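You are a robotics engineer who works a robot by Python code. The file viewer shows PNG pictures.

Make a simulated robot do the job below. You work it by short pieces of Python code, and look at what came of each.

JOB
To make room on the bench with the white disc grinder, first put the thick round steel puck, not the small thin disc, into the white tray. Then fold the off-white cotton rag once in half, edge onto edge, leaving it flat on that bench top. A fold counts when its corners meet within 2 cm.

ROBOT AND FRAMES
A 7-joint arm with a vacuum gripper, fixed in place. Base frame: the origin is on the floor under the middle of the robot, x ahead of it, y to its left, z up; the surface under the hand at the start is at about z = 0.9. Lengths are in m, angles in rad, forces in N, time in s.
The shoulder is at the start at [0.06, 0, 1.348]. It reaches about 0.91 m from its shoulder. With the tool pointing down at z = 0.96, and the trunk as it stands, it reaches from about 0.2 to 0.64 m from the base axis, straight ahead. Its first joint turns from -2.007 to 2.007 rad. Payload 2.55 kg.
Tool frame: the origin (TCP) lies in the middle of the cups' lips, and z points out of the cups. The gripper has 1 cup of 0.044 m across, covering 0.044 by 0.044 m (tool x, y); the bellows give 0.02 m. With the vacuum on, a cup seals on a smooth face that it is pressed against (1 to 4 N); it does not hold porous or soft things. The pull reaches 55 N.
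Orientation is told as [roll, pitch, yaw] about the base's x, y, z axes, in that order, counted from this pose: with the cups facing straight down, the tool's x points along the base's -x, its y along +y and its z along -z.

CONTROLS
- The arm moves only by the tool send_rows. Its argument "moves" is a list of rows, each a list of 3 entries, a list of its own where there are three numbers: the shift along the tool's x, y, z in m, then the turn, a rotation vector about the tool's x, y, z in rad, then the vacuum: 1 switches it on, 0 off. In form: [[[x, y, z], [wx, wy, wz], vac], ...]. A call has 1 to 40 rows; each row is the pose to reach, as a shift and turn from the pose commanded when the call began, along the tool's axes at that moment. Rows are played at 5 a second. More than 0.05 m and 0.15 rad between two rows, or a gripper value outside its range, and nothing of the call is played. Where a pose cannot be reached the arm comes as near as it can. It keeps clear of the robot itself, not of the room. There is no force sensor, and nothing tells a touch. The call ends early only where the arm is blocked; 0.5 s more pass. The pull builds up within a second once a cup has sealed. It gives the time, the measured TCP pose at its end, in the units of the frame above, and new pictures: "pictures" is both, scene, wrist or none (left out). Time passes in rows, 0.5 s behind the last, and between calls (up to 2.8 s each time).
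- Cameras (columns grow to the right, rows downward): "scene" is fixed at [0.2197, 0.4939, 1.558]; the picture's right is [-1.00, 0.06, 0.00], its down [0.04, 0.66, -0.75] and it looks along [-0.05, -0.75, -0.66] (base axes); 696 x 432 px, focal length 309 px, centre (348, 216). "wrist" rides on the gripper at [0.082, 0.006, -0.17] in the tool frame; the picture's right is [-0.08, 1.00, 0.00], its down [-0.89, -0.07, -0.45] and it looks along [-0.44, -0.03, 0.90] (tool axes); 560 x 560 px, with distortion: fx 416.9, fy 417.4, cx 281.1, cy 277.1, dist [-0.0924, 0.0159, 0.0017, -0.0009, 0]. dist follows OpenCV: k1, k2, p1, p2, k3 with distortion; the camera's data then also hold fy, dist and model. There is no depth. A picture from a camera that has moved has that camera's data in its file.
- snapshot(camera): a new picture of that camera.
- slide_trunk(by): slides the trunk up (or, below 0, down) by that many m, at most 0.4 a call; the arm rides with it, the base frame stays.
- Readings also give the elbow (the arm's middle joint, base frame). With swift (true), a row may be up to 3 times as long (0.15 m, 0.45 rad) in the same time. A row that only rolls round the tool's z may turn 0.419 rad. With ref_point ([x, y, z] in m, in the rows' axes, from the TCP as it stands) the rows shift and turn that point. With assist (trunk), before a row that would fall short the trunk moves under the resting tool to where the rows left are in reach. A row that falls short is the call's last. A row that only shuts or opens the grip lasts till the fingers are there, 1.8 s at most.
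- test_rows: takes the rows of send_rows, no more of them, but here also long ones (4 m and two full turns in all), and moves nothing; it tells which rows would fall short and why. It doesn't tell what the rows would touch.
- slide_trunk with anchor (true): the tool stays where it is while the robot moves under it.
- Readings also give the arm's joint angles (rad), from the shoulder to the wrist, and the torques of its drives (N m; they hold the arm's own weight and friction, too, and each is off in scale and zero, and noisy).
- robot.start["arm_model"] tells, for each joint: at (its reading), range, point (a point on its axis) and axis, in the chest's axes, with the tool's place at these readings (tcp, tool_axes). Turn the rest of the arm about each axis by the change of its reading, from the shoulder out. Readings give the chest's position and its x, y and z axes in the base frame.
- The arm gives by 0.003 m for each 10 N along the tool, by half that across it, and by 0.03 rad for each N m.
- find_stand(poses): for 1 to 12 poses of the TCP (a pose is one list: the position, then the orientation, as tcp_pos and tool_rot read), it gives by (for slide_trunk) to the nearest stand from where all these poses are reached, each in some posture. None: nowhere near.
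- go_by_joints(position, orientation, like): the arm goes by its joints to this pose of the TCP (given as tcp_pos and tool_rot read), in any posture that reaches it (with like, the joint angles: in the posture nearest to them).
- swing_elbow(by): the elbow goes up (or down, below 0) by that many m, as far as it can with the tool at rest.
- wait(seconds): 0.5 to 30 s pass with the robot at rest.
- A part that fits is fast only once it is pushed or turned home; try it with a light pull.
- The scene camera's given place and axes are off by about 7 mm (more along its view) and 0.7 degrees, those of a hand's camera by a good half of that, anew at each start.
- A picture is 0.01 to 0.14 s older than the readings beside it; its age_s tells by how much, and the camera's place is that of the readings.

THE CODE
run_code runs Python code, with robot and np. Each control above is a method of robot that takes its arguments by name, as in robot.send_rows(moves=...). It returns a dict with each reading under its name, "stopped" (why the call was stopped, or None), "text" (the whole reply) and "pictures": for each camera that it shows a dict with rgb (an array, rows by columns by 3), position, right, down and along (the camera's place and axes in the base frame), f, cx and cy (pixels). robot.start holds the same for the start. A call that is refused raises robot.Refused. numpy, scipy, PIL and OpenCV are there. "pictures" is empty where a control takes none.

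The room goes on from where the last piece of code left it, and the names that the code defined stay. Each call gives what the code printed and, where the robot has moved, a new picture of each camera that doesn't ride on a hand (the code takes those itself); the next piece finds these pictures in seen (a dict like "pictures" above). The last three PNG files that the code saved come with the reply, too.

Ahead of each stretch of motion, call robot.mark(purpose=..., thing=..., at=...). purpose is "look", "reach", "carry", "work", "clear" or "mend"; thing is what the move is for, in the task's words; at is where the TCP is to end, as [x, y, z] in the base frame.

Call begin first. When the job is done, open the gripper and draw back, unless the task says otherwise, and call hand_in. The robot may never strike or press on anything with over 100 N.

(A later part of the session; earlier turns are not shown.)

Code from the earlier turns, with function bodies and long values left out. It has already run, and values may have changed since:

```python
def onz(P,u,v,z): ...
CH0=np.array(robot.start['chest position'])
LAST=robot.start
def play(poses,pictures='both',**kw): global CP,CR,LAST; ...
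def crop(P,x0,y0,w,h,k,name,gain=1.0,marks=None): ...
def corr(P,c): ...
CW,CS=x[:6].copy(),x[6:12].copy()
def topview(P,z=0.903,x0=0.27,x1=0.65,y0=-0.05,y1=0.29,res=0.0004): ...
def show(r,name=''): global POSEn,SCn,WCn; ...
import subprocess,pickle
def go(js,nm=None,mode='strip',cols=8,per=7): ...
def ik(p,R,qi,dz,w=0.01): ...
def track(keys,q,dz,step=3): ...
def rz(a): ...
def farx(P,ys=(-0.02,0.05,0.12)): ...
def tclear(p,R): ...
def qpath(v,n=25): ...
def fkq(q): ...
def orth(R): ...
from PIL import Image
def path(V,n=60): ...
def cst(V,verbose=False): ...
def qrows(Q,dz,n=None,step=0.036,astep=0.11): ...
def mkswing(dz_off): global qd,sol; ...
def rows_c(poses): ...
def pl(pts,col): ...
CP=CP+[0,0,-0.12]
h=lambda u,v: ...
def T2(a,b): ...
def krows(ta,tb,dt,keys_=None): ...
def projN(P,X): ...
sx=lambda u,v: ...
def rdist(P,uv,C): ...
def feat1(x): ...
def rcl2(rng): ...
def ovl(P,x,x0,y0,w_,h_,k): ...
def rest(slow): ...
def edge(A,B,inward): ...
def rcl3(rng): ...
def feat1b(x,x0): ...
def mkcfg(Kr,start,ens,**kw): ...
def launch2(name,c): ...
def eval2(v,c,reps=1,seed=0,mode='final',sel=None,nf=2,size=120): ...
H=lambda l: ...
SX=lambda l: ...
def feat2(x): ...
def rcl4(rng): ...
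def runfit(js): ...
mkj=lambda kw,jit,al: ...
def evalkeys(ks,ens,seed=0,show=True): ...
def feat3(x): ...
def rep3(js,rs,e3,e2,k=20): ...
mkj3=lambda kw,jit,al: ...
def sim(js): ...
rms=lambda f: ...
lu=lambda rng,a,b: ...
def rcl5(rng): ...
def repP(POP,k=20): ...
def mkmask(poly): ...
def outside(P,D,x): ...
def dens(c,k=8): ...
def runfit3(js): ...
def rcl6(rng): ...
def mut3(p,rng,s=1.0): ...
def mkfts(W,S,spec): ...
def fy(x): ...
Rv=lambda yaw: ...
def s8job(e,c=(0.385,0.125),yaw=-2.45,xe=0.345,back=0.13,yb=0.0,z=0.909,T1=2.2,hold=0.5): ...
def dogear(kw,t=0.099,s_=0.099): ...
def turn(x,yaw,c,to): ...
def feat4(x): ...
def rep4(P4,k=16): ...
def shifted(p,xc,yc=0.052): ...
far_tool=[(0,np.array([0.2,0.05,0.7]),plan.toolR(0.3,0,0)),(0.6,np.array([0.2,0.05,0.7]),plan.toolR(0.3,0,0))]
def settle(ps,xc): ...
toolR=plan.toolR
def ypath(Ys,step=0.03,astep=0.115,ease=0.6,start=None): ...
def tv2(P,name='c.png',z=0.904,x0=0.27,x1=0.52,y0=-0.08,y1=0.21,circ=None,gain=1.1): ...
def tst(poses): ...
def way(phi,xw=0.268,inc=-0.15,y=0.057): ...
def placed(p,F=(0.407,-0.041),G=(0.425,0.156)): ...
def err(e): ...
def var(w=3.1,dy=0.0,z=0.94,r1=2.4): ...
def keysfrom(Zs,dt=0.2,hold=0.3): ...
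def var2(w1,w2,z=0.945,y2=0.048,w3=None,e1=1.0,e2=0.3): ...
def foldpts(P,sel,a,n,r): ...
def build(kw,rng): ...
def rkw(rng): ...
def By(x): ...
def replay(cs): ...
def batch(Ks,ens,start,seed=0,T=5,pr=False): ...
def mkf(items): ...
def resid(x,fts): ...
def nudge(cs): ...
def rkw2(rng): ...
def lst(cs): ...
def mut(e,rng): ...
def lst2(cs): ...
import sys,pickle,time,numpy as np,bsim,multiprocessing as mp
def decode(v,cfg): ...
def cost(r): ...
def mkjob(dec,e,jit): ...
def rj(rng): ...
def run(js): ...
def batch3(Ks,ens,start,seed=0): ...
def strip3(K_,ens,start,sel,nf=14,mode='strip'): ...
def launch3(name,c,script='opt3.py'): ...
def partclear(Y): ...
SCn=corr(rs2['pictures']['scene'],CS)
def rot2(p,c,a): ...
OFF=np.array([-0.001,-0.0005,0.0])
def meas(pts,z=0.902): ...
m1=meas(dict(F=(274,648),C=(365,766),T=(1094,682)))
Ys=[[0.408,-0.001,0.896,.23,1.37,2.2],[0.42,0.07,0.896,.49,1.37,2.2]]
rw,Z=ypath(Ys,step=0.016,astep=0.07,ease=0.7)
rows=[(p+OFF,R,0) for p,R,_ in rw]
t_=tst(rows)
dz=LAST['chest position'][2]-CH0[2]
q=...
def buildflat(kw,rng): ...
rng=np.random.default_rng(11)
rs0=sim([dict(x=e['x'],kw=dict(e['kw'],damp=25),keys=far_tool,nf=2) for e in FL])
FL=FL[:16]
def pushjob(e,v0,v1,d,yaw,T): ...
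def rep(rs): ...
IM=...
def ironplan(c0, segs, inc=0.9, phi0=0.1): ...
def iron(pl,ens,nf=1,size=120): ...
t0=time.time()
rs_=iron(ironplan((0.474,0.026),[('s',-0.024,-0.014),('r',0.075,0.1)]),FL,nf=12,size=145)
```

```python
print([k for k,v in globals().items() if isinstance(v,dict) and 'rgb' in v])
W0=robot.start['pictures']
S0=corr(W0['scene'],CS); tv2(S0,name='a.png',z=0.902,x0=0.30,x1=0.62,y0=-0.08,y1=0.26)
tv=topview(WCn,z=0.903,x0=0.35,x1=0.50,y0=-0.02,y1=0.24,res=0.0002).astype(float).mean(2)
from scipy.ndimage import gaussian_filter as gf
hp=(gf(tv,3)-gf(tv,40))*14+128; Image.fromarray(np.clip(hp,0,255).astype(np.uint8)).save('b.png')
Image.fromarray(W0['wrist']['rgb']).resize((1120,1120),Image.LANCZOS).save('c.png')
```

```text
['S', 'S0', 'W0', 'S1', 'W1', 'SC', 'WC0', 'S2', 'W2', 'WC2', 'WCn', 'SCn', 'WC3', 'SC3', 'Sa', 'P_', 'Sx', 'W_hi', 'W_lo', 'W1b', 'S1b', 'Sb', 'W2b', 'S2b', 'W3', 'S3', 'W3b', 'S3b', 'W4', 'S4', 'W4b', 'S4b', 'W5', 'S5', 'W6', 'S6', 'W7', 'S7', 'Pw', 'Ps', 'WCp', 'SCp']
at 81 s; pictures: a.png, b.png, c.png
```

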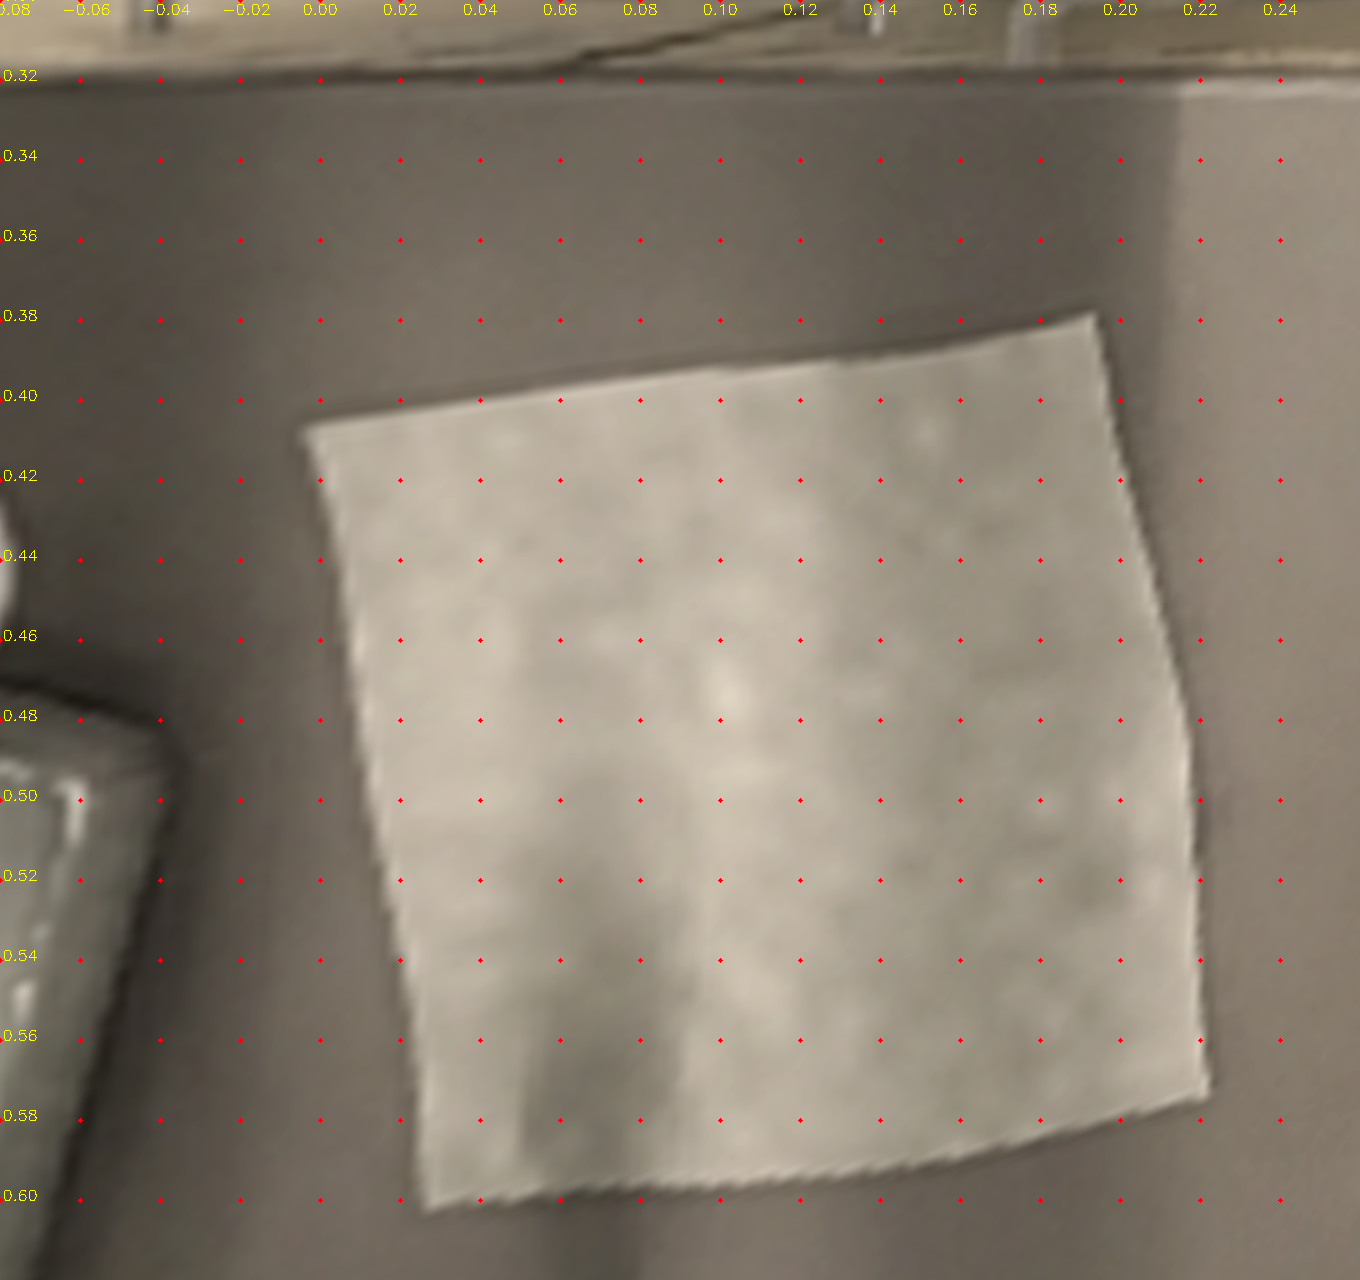

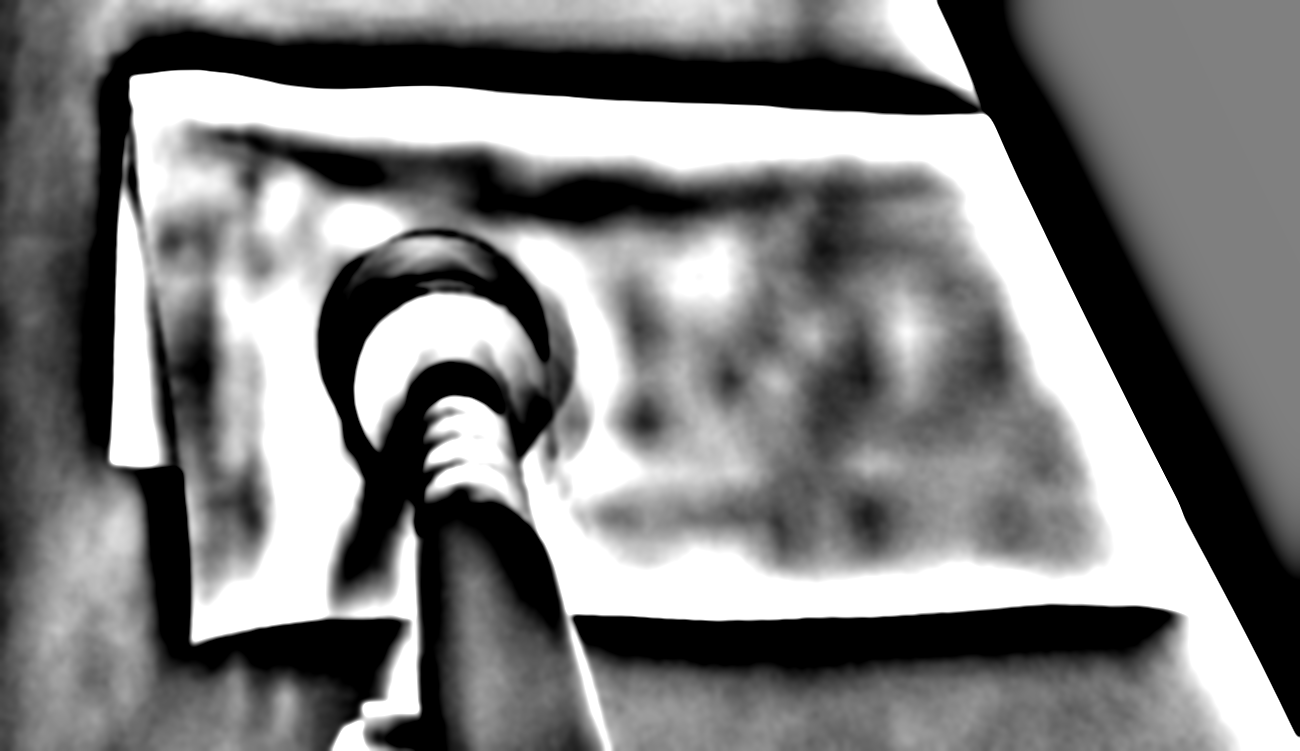

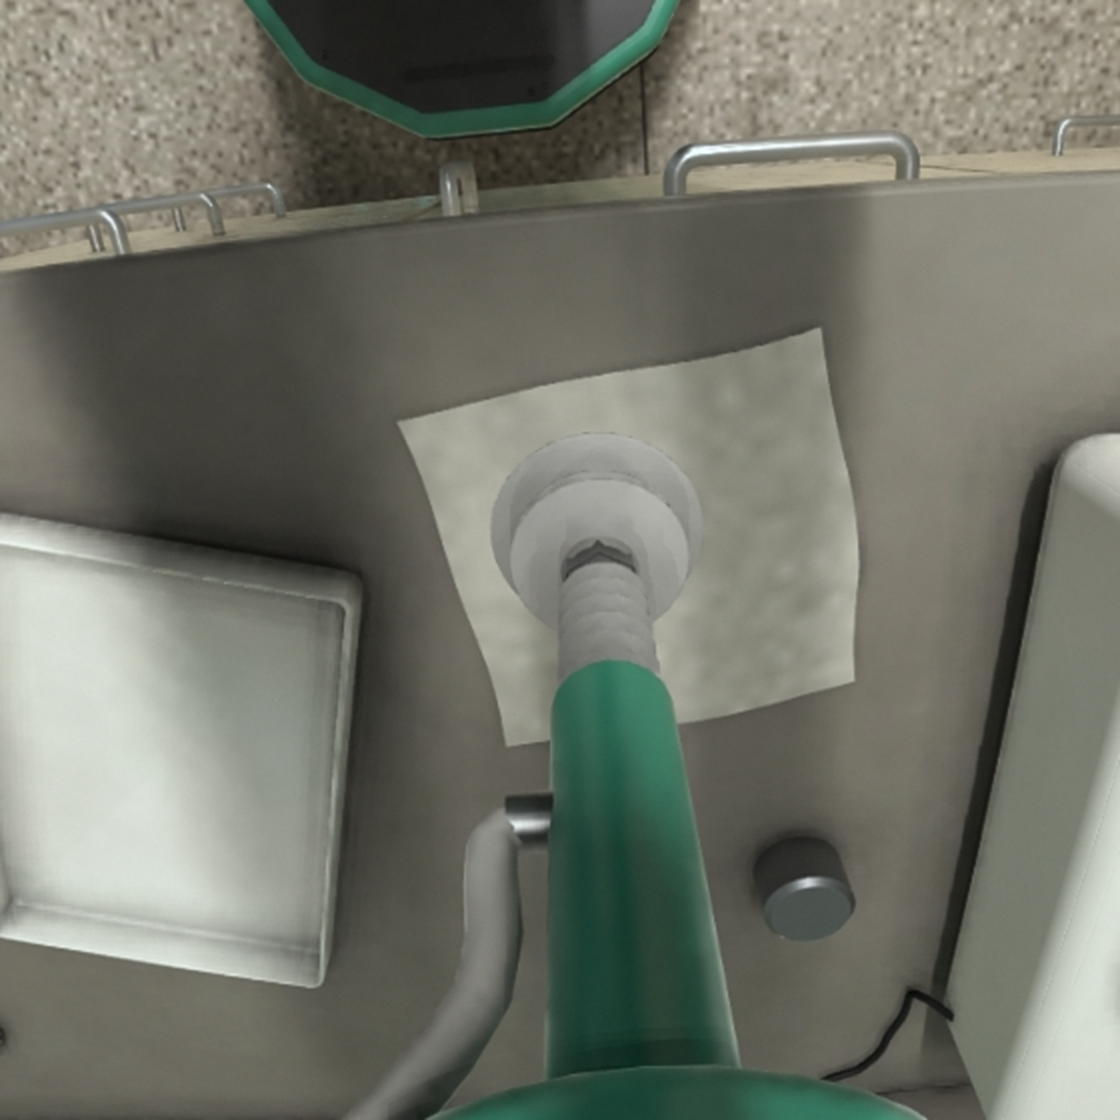

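```python
t0=time.time()
def skimjob(e,p0,d,z,T=1.0,inc=np.pi/2,yaw=0.0,nf=2,mut=None):
    p0=np.r_[p0,z]; ks=[(0,p0+[0,0,0.016],toolR(0,inc,0)),(0.35,p0,toolR(0,inc,0))]
    for t in np.linspace(0.1,1,10): ks.append((0.35+t*T,p0+np.r_[d,0]*t,toolR(-yaw*t,inc,0)))
    ks.append((ks[-1][0]+0.3,ks[-1][1]+[0,0,0.02],ks[-1][2])); kw=dict(e['kw'])
    pa=kw['parts'].copy(); pa[0,3]=0.002; kw['parts']=pa
    if mut: kw['mut']=mut
    return dict(x=e['x'],kw=kw,keys=ks,nf=nf,sig=8,o=(0.41,0.11,0.91),size=120,span=0.26)
print([round(e['kw']['mut'],1) for e in FL],[round(e['kw']['muc'],1) for e in FL],[round(e['kw']['rad'],4) for e in FL])
for e in FL: e['kw']['mut']=max(e['kw']['mut'],e['kw']['muc']*1.3)
IM=[]
for a in [((0.378,0.05),(-0.04,0),0.9045),((0.378,0.05),(-0.04,0),0.9055),((0.378,0.05),(-0.04,0),0.907),((0.378,0.05),(-0.04,0),0.9035)]:
    print(a); rs_=go([skimjob(e,*a) for e in FL],[(f"n{e['kw']['n']} w{e['kw']['warp']}",) for e in FL],mode='final',cols=16); rep(rs_); IM.append(np.array(Image.open('a.png')))
Image.fromarray(np.vstack(IM)).save('a.png'); print(time.time()-t0)
```

```text
[0.6, 0.8, 1.5, 1.6, 1.8, 0.5, 1.5, 1.0, 1.2, 1.0, 1.1, 1.2, 1.8, 1.6, 1.3, 0.7] [0.5, 0.6, 0.7, 0.7, 0.9, 0.7, 0.8, 0.7, 0.5, 0.6, 0.6, 0.7, 0.9, 1.1, 0.6, 0.8] [0.0009, 0.0012, 0.0014, 0.0011, 0.001, 0.0009, 0.0015, 0.0009, 0.0014, 0.0011, 0.0012, 0.0011, 0.0011, 0.001, 0.001, 0.001]
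((0.378, 0.05), (-0.04, 0), 0.9045)
s 17
 near [3.5 3.2 3.2 3.5 3.4 3.5 3.4 3.5 3.2 4.  3.4 3.6 3.9 4.  4.  3.9] [0.033 0.013] 
 far  [1.6 1.6 1.6 1.6 1.6 1.5 1.6 1.5 1.5 1.6 1.6 1.5 1.7 1.6 1.6 1.6] [0.005 0.015] 
 zmax [12. 12. 12. 12. 13. 13. 14. 13. 14. 17. 13. 15. 17. 17. 17. 17.] F [0.443 0.003]
((0.378, 0.05), (-0.04, 0), 0.9055)
s 19
 near [3.5 3.2 3.3 3.5 3.4 3.6 3.5 3.6 3.2 4.  3.4 3.7 3.9 4.  4.  3.9] [0.034 0.013] 
 far  [1.6 1.6 1.6 1.6 1.6 1.5 1.6 1.5 1.5 1.6 1.6 1.5 1.7 1.6 1.6 1.6] [0.005 0.015] 
 zmax [12. 12. 12. 12. 13. 13. 14. 13. 14. 17. 13. 15. 17. 17. 17. 17.] F [0.443 0.003]
((0.378, 0.05), (-0.04, 0), 0.907)
s 20
 near [3.3 3.3 3.3 3.4 3.5 3.6 3.5 3.7 3.3 4.  3.5 3.7 3.9 4.  4.  3.9] [0.034 0.013] 
 far  [1.6 1.7 1.6 1.6 1.6 1.5 1.6 1.5 1.5 1.6 1.6 1.5 1.7 1.6 1.6 1.6] [0.005 0.015] 
 zmax [12. 12. 12. 12. 13. 13. 14. 13. 14. 17. 13. 15. 17. 17. 17. 17.] F [0.443 0.003]
((0.378, 0.05), (-0.04, 0), 0.9035)
s 19
 near [3.3 3.1 3.  3.2 3.4 3.5 3.3 3.5 3.1 4.  3.3 3.6 3.8 4.  4.  3.9] [0.033 0.013] 
 far  [1.6 1.6 1.6 1.6 1.6 1.5 1.6 1.5 1.5 1.6 1.6 1.5 1.7 1.6 1.6 1.6] [0.005 0.015] 
 zmax [12. 12. 12. 12. 13. 13. 14. 13. 14. 17. 13. 15. 17. 17. 17. 17.] F [0.443 0.003]
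75.2240936756134
at 81 s; pictures: a.png
```

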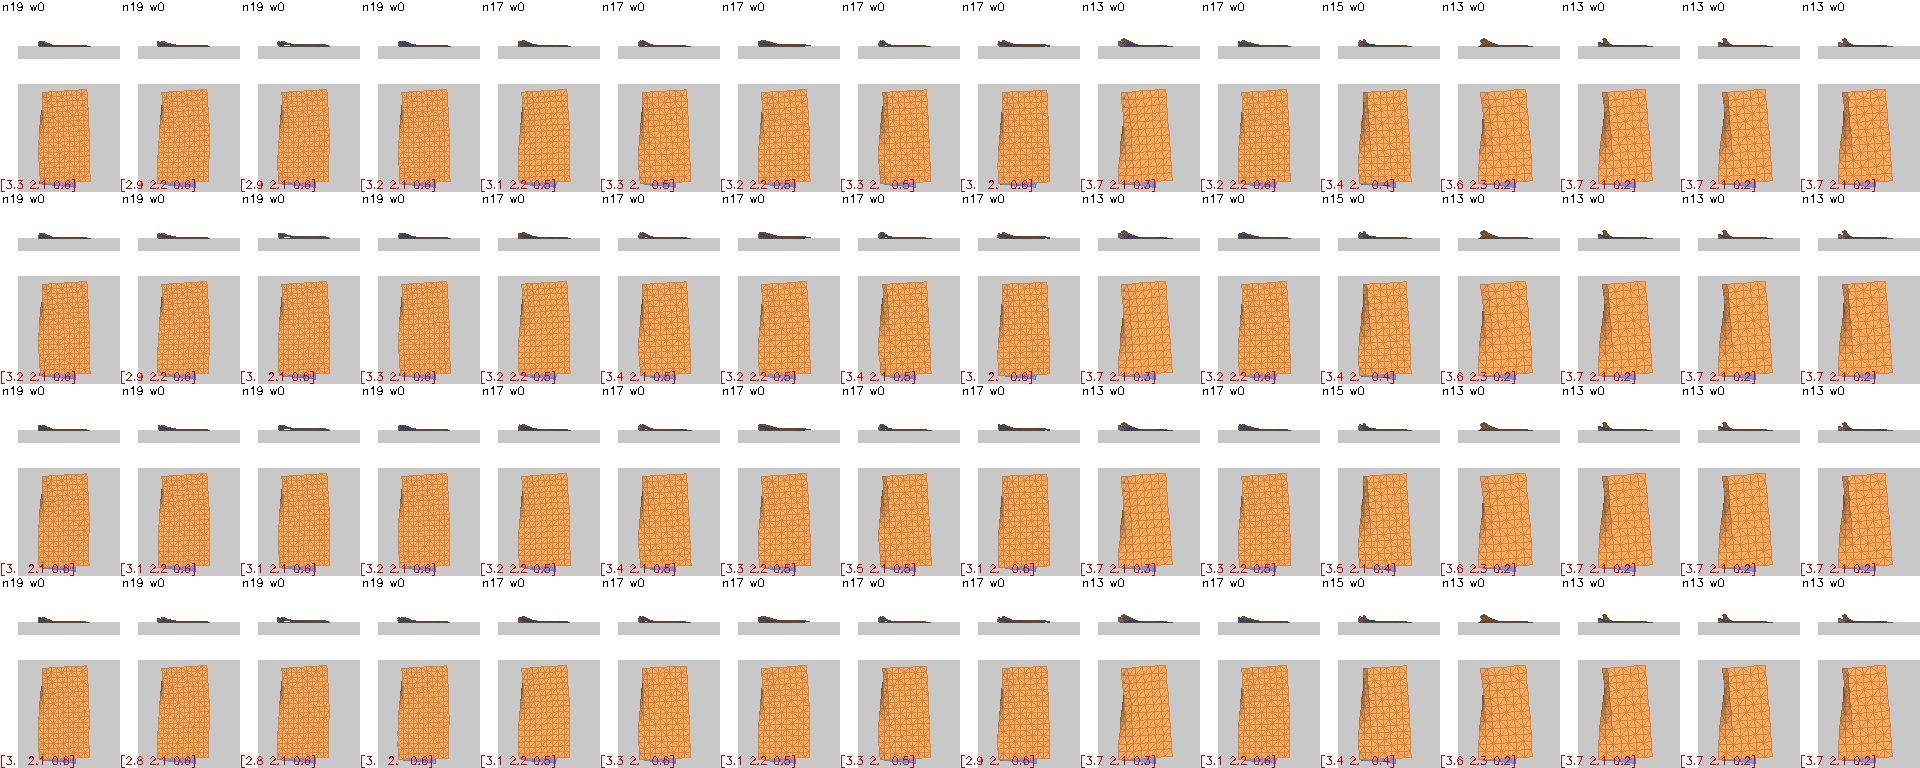

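```python
OFF=np.array([-0.002,-0.0008,0.0])
pc=np.array([0.4925,0.032])+[0.002,0.004]
Ys=[[0.42,0.07,0.896,.49,1.37,2.2],[0.4215,0.0715,0.912,.48,1.37,2.2],[0.455,0.056,0.926,.42,1.37,2.25],[pc[0]-.002,pc[1]+.001,0.914,.35,1.37,2.3],[pc[0],pc[1],0.895,.35,1.37,2.3]]
rwA,Z=ypath(Ys,step=0.017,astep=0.1,ease=0.5); print(Z.round(3))
rowsA=[(p+OFF,R,0) for p,R,_ in rwA]
q=np.array(LAST['joint angles']); dz=LAST['chest position'][2]-CH0[2]
for p,R,_ in rwA: q,e=ik(p,R,q,dz); print(q.round(2),round(e,4))
t_=tst(rowsA); print(t_)
```

```text
[[0.42  0.071 0.905 0.486 1.37  2.2  ]
 [0.424 0.071 0.916 0.473 1.37  2.203]
 [0.436 0.065 0.922 0.451 1.37  2.221]
 [0.451 0.058 0.926 0.428 1.37  2.244]
 [0.466 0.051 0.925 0.399 1.37  2.265]
 [0.48  0.043 0.922 0.371 1.37  2.285]
 [0.492 0.037 0.915 0.351 1.37  2.3  ]
 [0.494 0.036 0.904 0.35  1.37  2.3  ]
 [0.494 0.036 0.895 0.35  1.37  2.3  ]]
[-0.07  0.48 -0.02  2.26 -2.63 -0.36  2.6 ] 0.0
[-0.07  0.47 -0.04  2.26 -2.68 -0.39  2.63] 0.0
[-0.05  0.48 -0.06  2.22 -2.72 -0.44  2.61] 0.0
[-0.02  0.51 -0.07  2.16 -2.75 -0.48  2.57] 0.0
[-0.    0.55 -0.08  2.1  -2.76 -0.52  2.52] 0.0
[ 0.02  0.6  -0.09  2.05 -2.78 -0.55  2.47] 0.0
[ 0.03  0.64 -0.09  1.99 -2.78 -0.57  2.43] 0.0
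[ 0.04  0.67 -0.08  1.98 -2.77 -0.55  2.41] 0.0
[ 0.04  0.69 -0.08  1.97 -2.76 -0.53  2.4 ] 0.0
every row is in reach
at 81 s; pictures: scene
```

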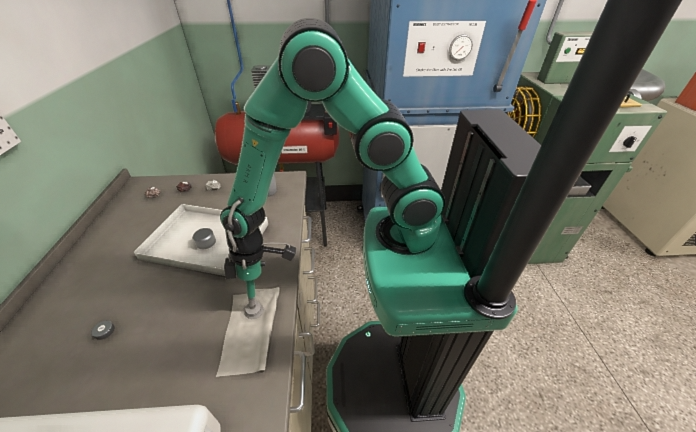

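```python
robot.mark(purpose='reach',thing='top corner of the cotton rag',at=[0.4945,0.036,0.895])
r=play(rowsA); show(r); tv2(WCn,z=0.902,x0=0.30,x1=0.55,y0=-0.05,y1=0.24)
```

```text
stopped None [] t 83.1 tcp [0.4958, 0.0384, 0.8939] cmd [0.492 0.035 0.895] rot [0.151, -0.139, 0.368] cmd [ 0.151 -0.133  0.369]
 q [0.035, 0.675, -0.059, 1.97, -2.745, -0.518, 2.386] tau [0.66, -12.87, -6.48, -2.89, 0.08, 0.0, -0.14] chest [0.0004, 0.0019, 1.1823]
at 83 s; pictures: scene, a.png, b.png, c.png
```

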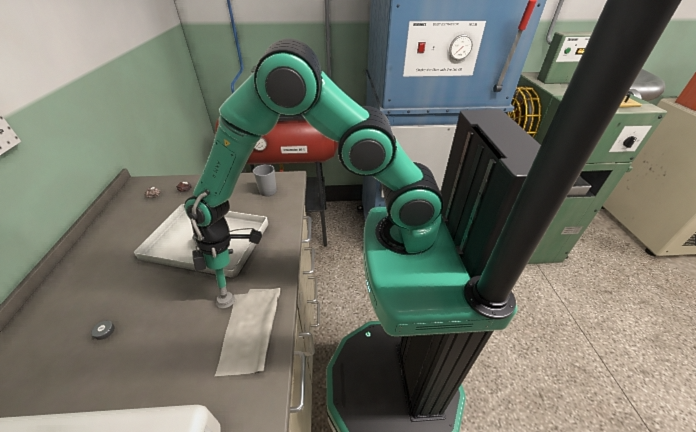

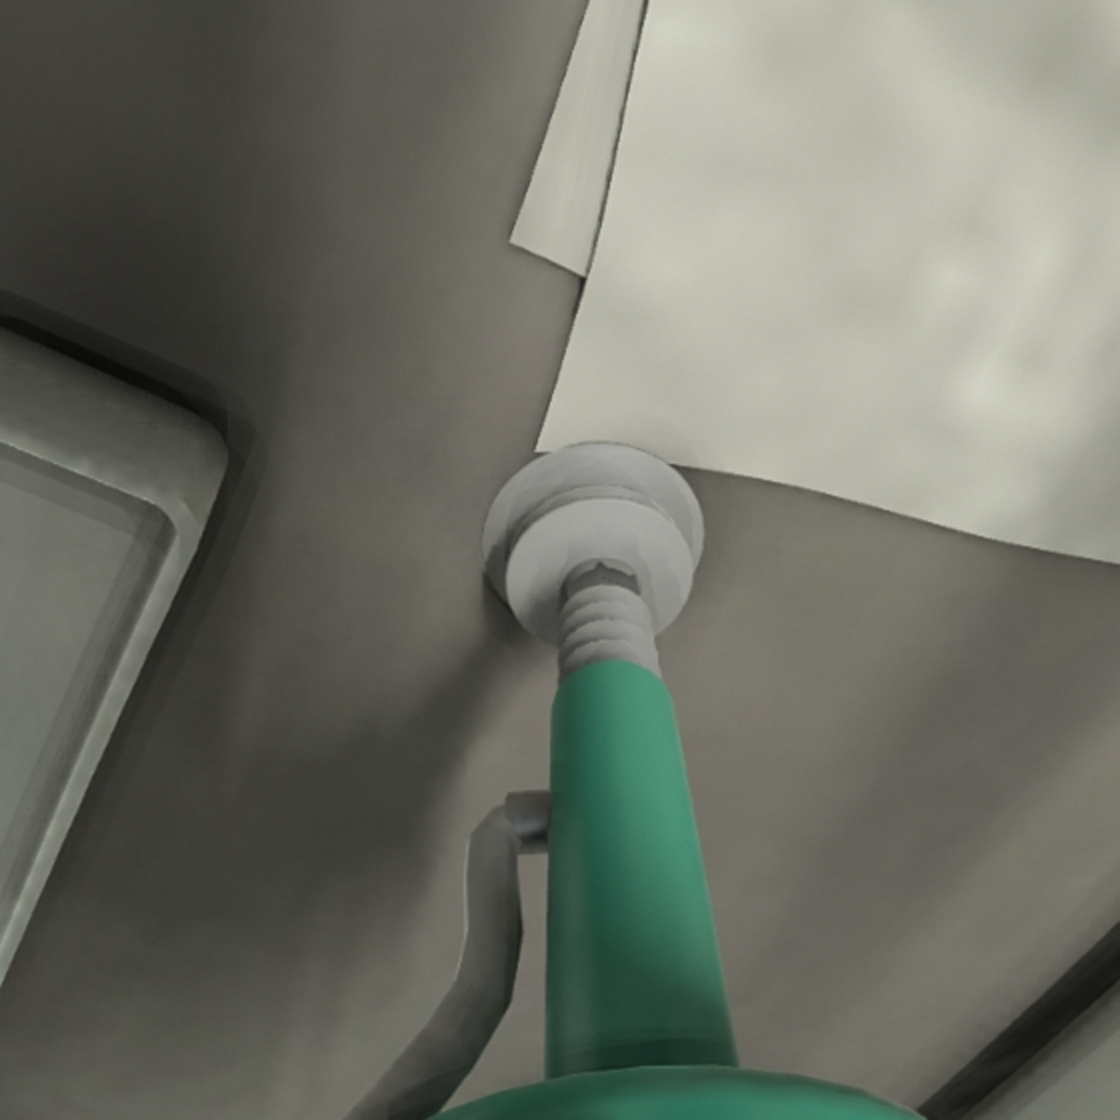

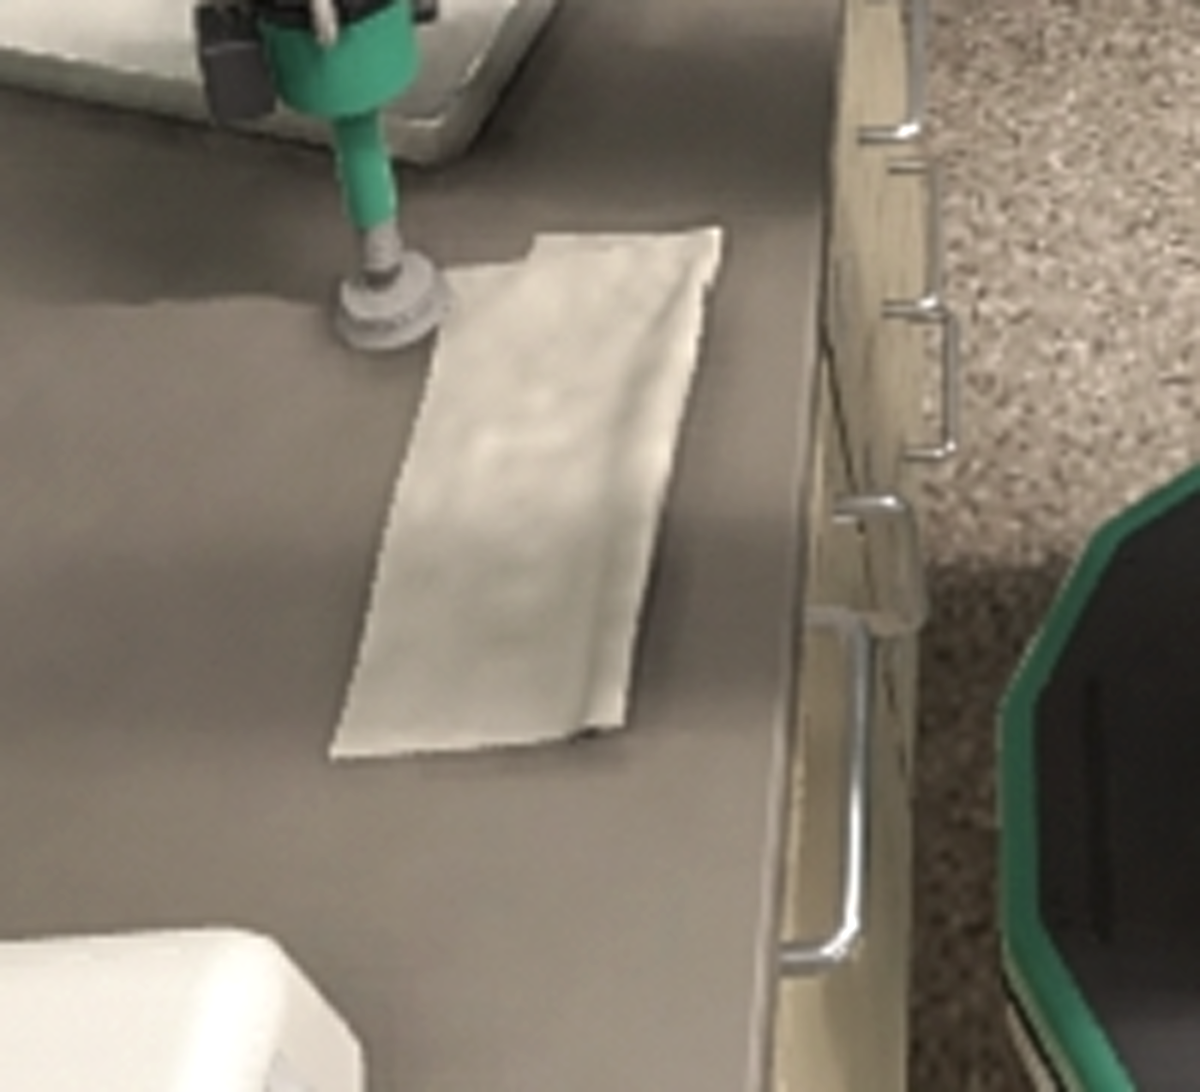

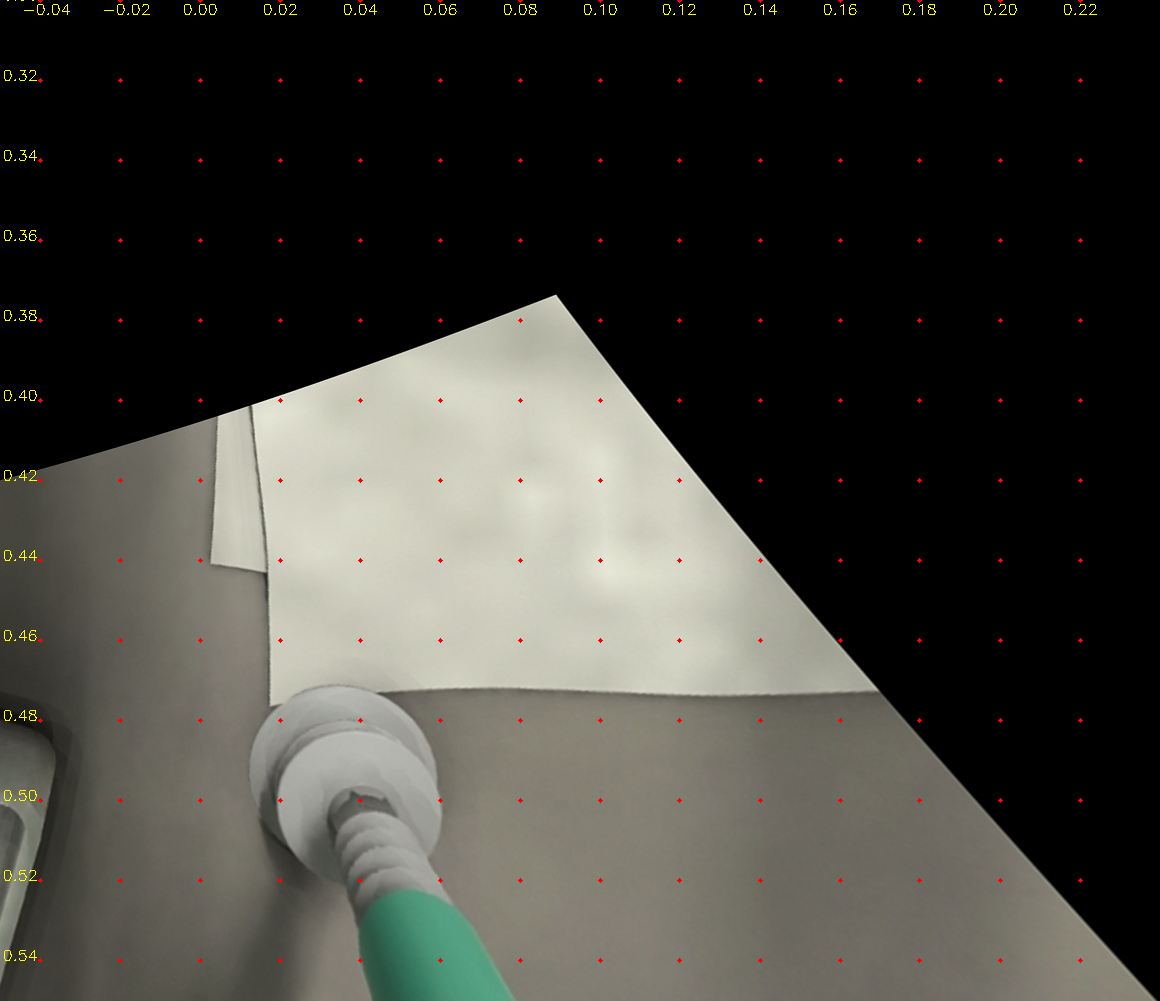

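```python
m3=meas(dict(F=(510,242),C=(535,451)))
p0=CP.copy()
rows=[(p0+f*np.array([-0.025,-0.014,0]),toolR(.35+0.11*f,1.37,2.3),0) for f in (0.1,0.3,0.55,0.78,0.93,1)]
robot.mark(purpose='work',thing='top corner of the cotton rag (onto the lower corner)',at=[0.4695,0.022,0.895])
r=play(rows); show(r); tv2(WCn,z=0.902,x0=0.30,x1=0.55,y0=-0.05,y1=0.24)
```

```text
F [0.441 0.003]
C [0.476 0.018]
stopped None [] t 84.6 tcp [0.471, 0.022, 0.8956] cmd [0.467 0.021 0.895] rot [0.15, -0.133, 0.26] cmd [ 0.151 -0.133  0.259]
 q [0.072, 0.606, -0.033, 2.072, -2.709, -0.457, 2.414] tau [-0.2, -11.64, -6.66, -3.26, -0.05, -0.24, -0.04] chest [0.0002, 0.0016, 1.1822]
at 85 s; pictures: scene, a.png, b.png, c.png
```

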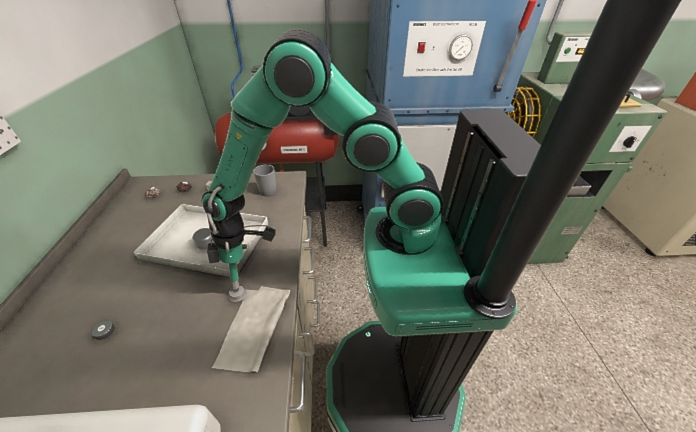

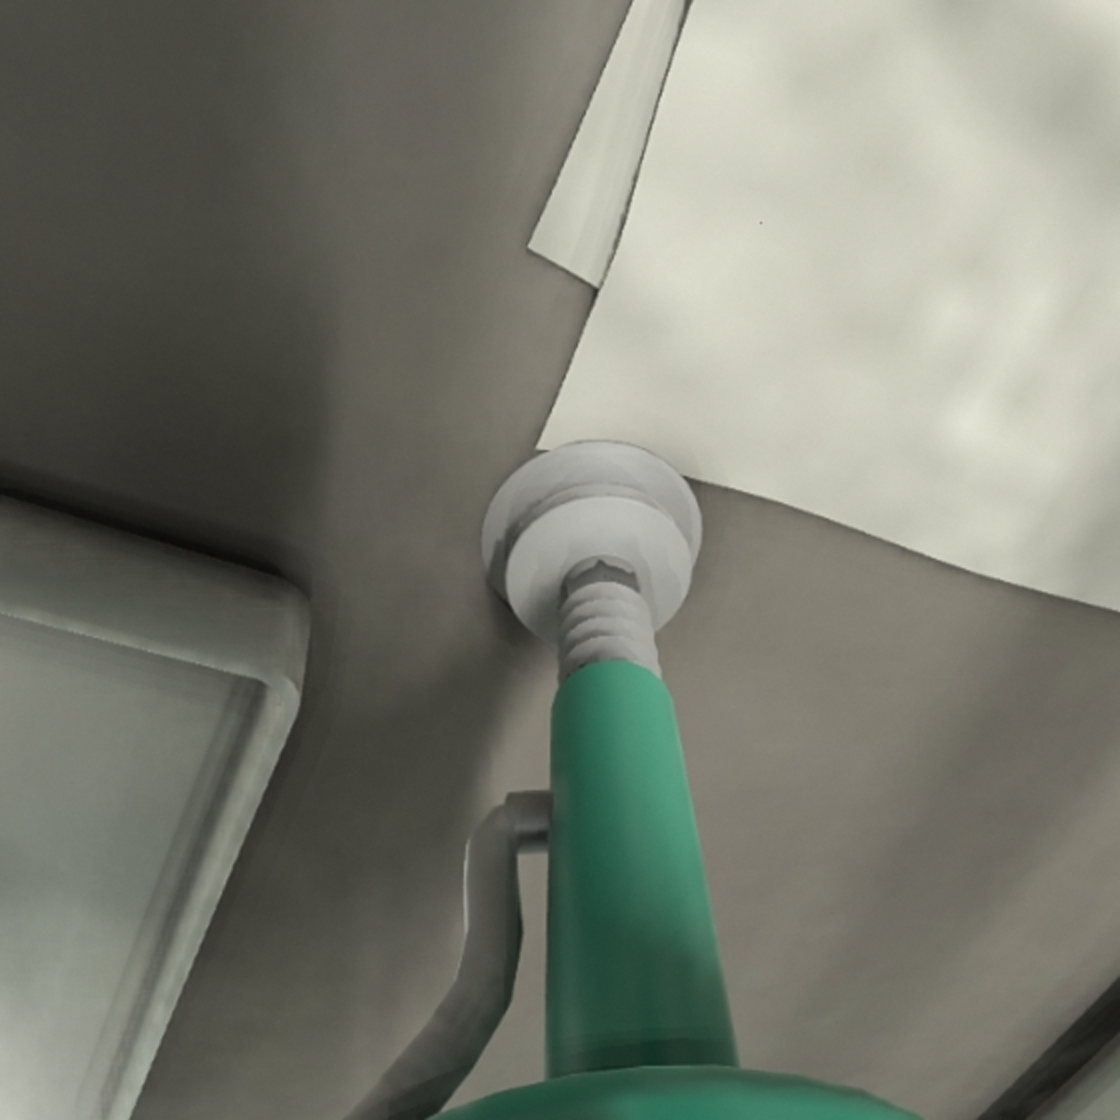

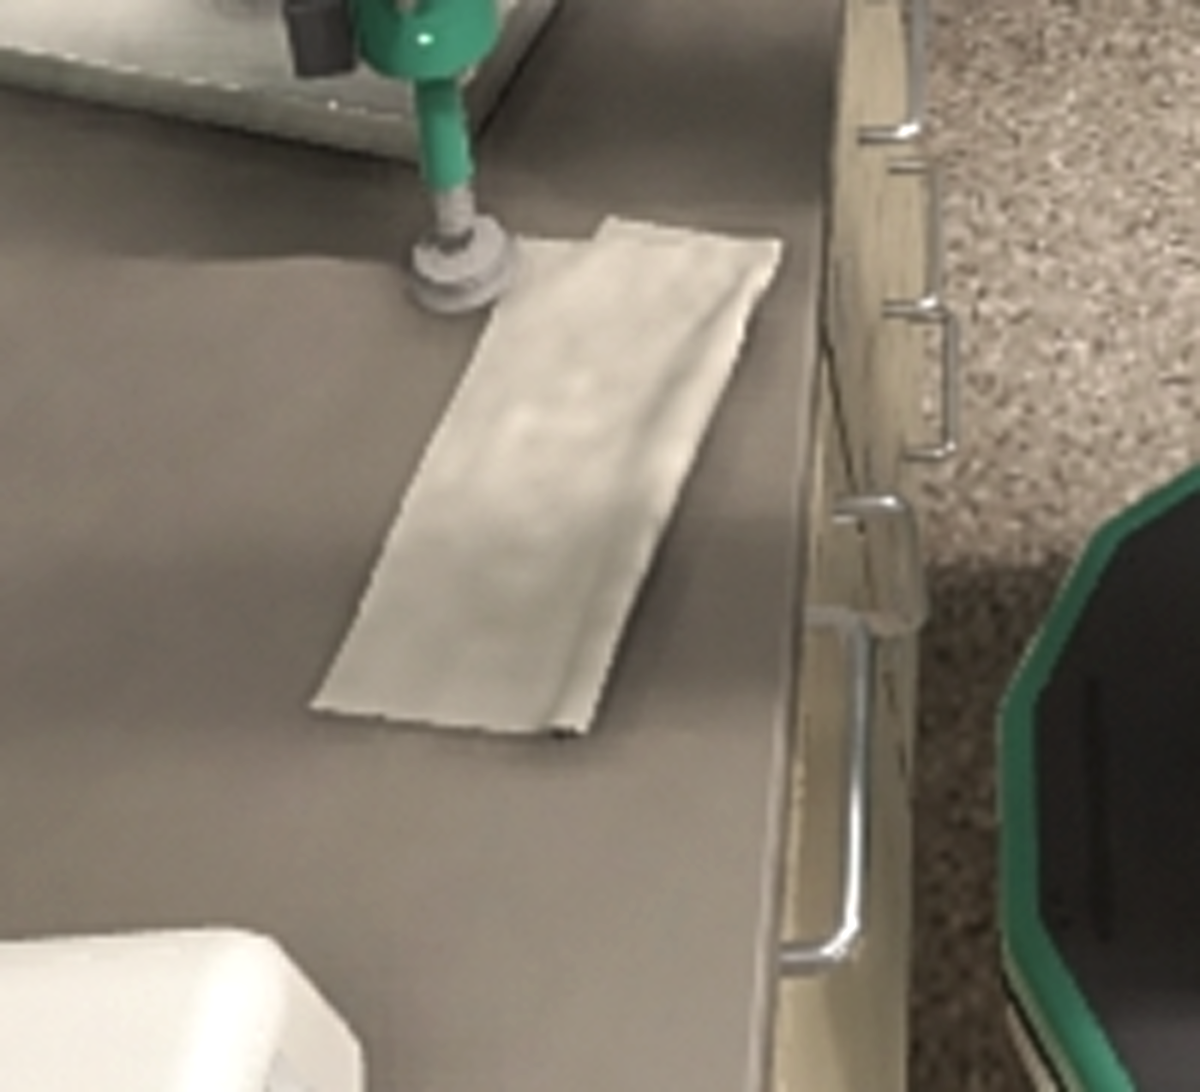

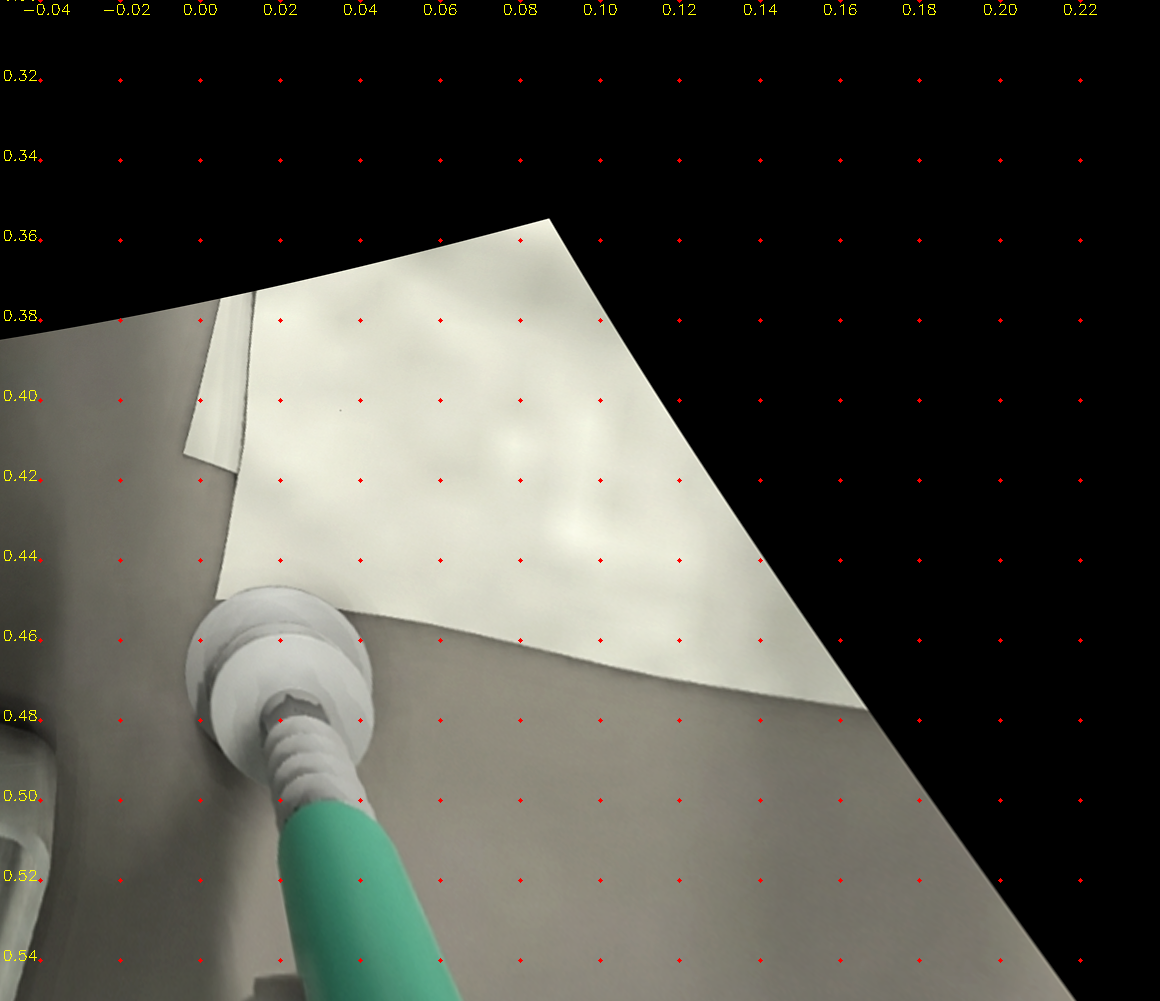

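```python
t0=time.time()
m4=meas(dict(F=(527,248),C=(537,448))); print(np.linalg.norm(m4['C']-m4['F']))
for n,uv in [('T',(310,709)),('far',(588,733)),('A',(783,240)),('F',(608,215))]: print(n,onz(SCn,*sx(*uv),0.903).round(4))
rng=np.random.default_rng(12); FL2=[]
for i in range(64):
    kw=rkw(rng); kw.update(n=int(rng.choice([11,13,15,17,19])),c=float(rng.uniform(0.012,0.024)),km=float(np.exp(rng.uniform(np.log(40),np.log(400)))),mub=float(rng.uniform(0.3,0.5)),muc=float(rng.uniform(0.6,1.3)),mut=1.4,rad=float(rng.uniform(0.0007,0.0012)),warp=int(rng.random()<0.3))
    FL2.append(dict(kw=kw,x=buildflat(kw,rng)))
rs0=sim([dict(x=e['x'],kw=dict(e['kw'],damp=25),keys=far_tool,nf=2) for e in FL2])
for e,r_ in zip(FL2,rs0): e['x']=x=r_['x']; e['err']=np.linalg.norm(x[0,0,:2]-x[-1,0,:2]-[0.037,0.016])+0.5*abs(x[...,2].max()-0.91)
FL2.sort(key=lambda e:e['err']); FL2=FL2[:32]
def pj(e):
    j=pushjob(e,0.008,0.022,(-0.025,-0.014),-0.11,1.0); j['pin']=j['pin'][:1]; return j
rs_=sim([pj(e) for e in FL2])
for e,r_ in zip(FL2,rs_):
    x=r_['x']; k=e['kw']; e['g1']=np.linalg.norm(x[0,0]-x[-1,0]); e['dF']=x[-1,0,0]-e['x'][-1,0,0]
    print(k['n'],k['flip'],k['warp'],'c',round(k['c'],4),'km',round(k['km']),'mu',round(k['mub'],2),round(k['muc'],2),'err',round(e['err'],3),'zmax',e['x'][...,2].max().round(3),'gap',round(e['g1'],3),'dF',round(e['dF'],3))
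print(time.time()-t0)
```

```text
F [ 0.413 -0.004]
C [0.45  0.004]
0.03712542109730095
T [0.484 0.199 0.903]
far [0.387 0.212 0.903]
A [0.337 0.013 0.903]
F [ 0.413 -0.005  0.903]
19 1 0 c 0.0184 km 48 mu 0.46 0.95 err 0.002 zmax 0.911 gap 0.028 dF 0.001
19 3 0 c 0.0151 km 198 mu 0.44 1.05 err 0.002 zmax 0.911 gap 0.032 dF 0.0
19 1 0 c 0.0166 km 199 mu 0.3 1.02 err 0.002 zmax 0.912 gap 0.032 dF -0.002
19 1 0 c 0.023 km 151 mu 0.35 1.12 err 0.003 zmax 0.914 gap 0.027 dF -0.002
19 3 0 c 0.0223 km 285 mu 0.41 0.9 err 0.004 zmax 0.914 gap 0.026 dF 0.002
17 3 0 c 0.012 km 43 mu 0.49 0.88 err 0.004 zmax 0.913 gap 0.027 dF 0.0
17 2 0 c 0.0142 km 131 mu 0.41 0.81 err 0.004 zmax 0.913 gap 0.03 dF 0.002
17 3 0 c 0.0149 km 175 mu 0.45 1.14 err 0.004 zmax 0.913 gap 0.03 dF 0.002
17 3 0 c 0.0148 km 287 mu 0.39 0.79 err 0.005 zmax 0.913 gap 0.03 dF 0.002
17 0 0 c 0.0153 km 55 mu 0.34 0.86 err 0.005 zmax 0.913 gap 0.03 dF 0.001
13 1 0 c 0.0148 km 395 mu 0.33 0.84 err 0.005 zmax 0.917 gap 0.038 dF -0.008
17 3 0 c 0.0152 km 80 mu 0.43 0.79 err 0.005 zmax 0.913 gap 0.027 dF 0.0
17 0 0 c 0.0145 km 277 mu 0.39 0.89 err 0.005 zmax 0.913 gap 0.029 dF 0.001
13 1 0 c 0.0176 km 210 mu 0.49 1.02 err 0.005 zmax 0.917 gap 0.038 dF -0.001
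13 2 0 c 0.0139 km 104 mu 0.38 1.12 err 0.005 zmax 0.917 gap 0.037 dF -0.008
13 1 0 c 0.0158 km 299 mu 0.31 1.27 err 0.005 zmax 0.917 gap 0.038 dF -0.009
13 1 0 c 0.0219 km 53 mu 0.32 0.82 err 0.005 zmax 0.917 gap 0.038 dF -0.022
17 2 0 c 0.0194 km 228 mu 0.4 1.06 err 0.005 zmax 0.913 gap 0.03 dF 0.002
17 1 0 c 0.0216 km 108 mu 0.47 1.29 err 0.006 zmax 0.913 gap 0.03 dF 0.002
17 3 0 c 0.0181 km 308 mu 0.34 0.75 err 0.006 zmax 0.913 gap 0.028 dF -0.002
15 1 0 c 0.0133 km 388 mu 0.3 1.11 err 0.006 zmax 0.915 gap 0.036 dF -0.006
15 1 0 c 0.0141 km 102 mu 0.44 1.07 err 0.006 zmax 0.915 gap 0.034 dF 0.001
15 2 0 c 0.0141 km 145 mu 0.38 1.01 err 0.006 zmax 0.915 gap 0.035 dF -0.002
13 2 0 c 0.0186 km 83 mu 0.32 0.65 err 0.006 zmax 0.917 gap 0.037 dF -0.01
13 3 0 c 0.0229 km 54 mu 0.48 0.81 err 0.006 zmax 0.917 gap 0.02 dF -0.004
13 0 0 c 0.0185 km 167 mu 0.44 1.21 err 0.006 zmax 0.917 gap 0.037 dF -0.006
15 2 0 c 0.0148 km 327 mu 0.32 0.72 err 0.007 zmax 0.915 gap 0.033 dF -0.0
15 3 0 c 0.0148 km 153 mu 0.44 0.72 err 0.007 zmax 0.915 gap 0.033 dF -0.0
15 2 0 c 0.0172 km 218 mu 0.43 0.61 err 0.007 zmax 0.915 gap 0.032 dF 0.0
15 2 0 c 0.0226 km 165 mu 0.46 0.88 err 0.007 zmax 0.915 gap 0.018 dF -0.004
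15 0 0 c 0.017 km 100 mu 0.46 1.12 err 0.007 zmax 0.914 gap 0.033 dF 0.001
15 2 0 c 0.0195 km 247 mu 0.42 1.01 err 0.008 zmax 0.915 gap 0.033 dF 0.001
67.62842082977295
at 85 s; pictures: none, as the robot has not moved
```

```python
tv2(WCn,name='c.png',z=0.9005,x0=0.40,x1=0.56,y0=-0.12,y1=0.06,gain=2.2)
crop(WCn,60,240,130,150,8,'a.png',2.4)
tv2(SCn,name='b.png',z=0.9005,x0=0.44,x1=0.75,y0=-0.12,y1=0.2,gain=1.3)
print('disc',onz(SCn,103,329,0.906))
```

```text
disc [0.751 0.098 0.906]
at 85 s; pictures: c.png, a.png, b.png
```

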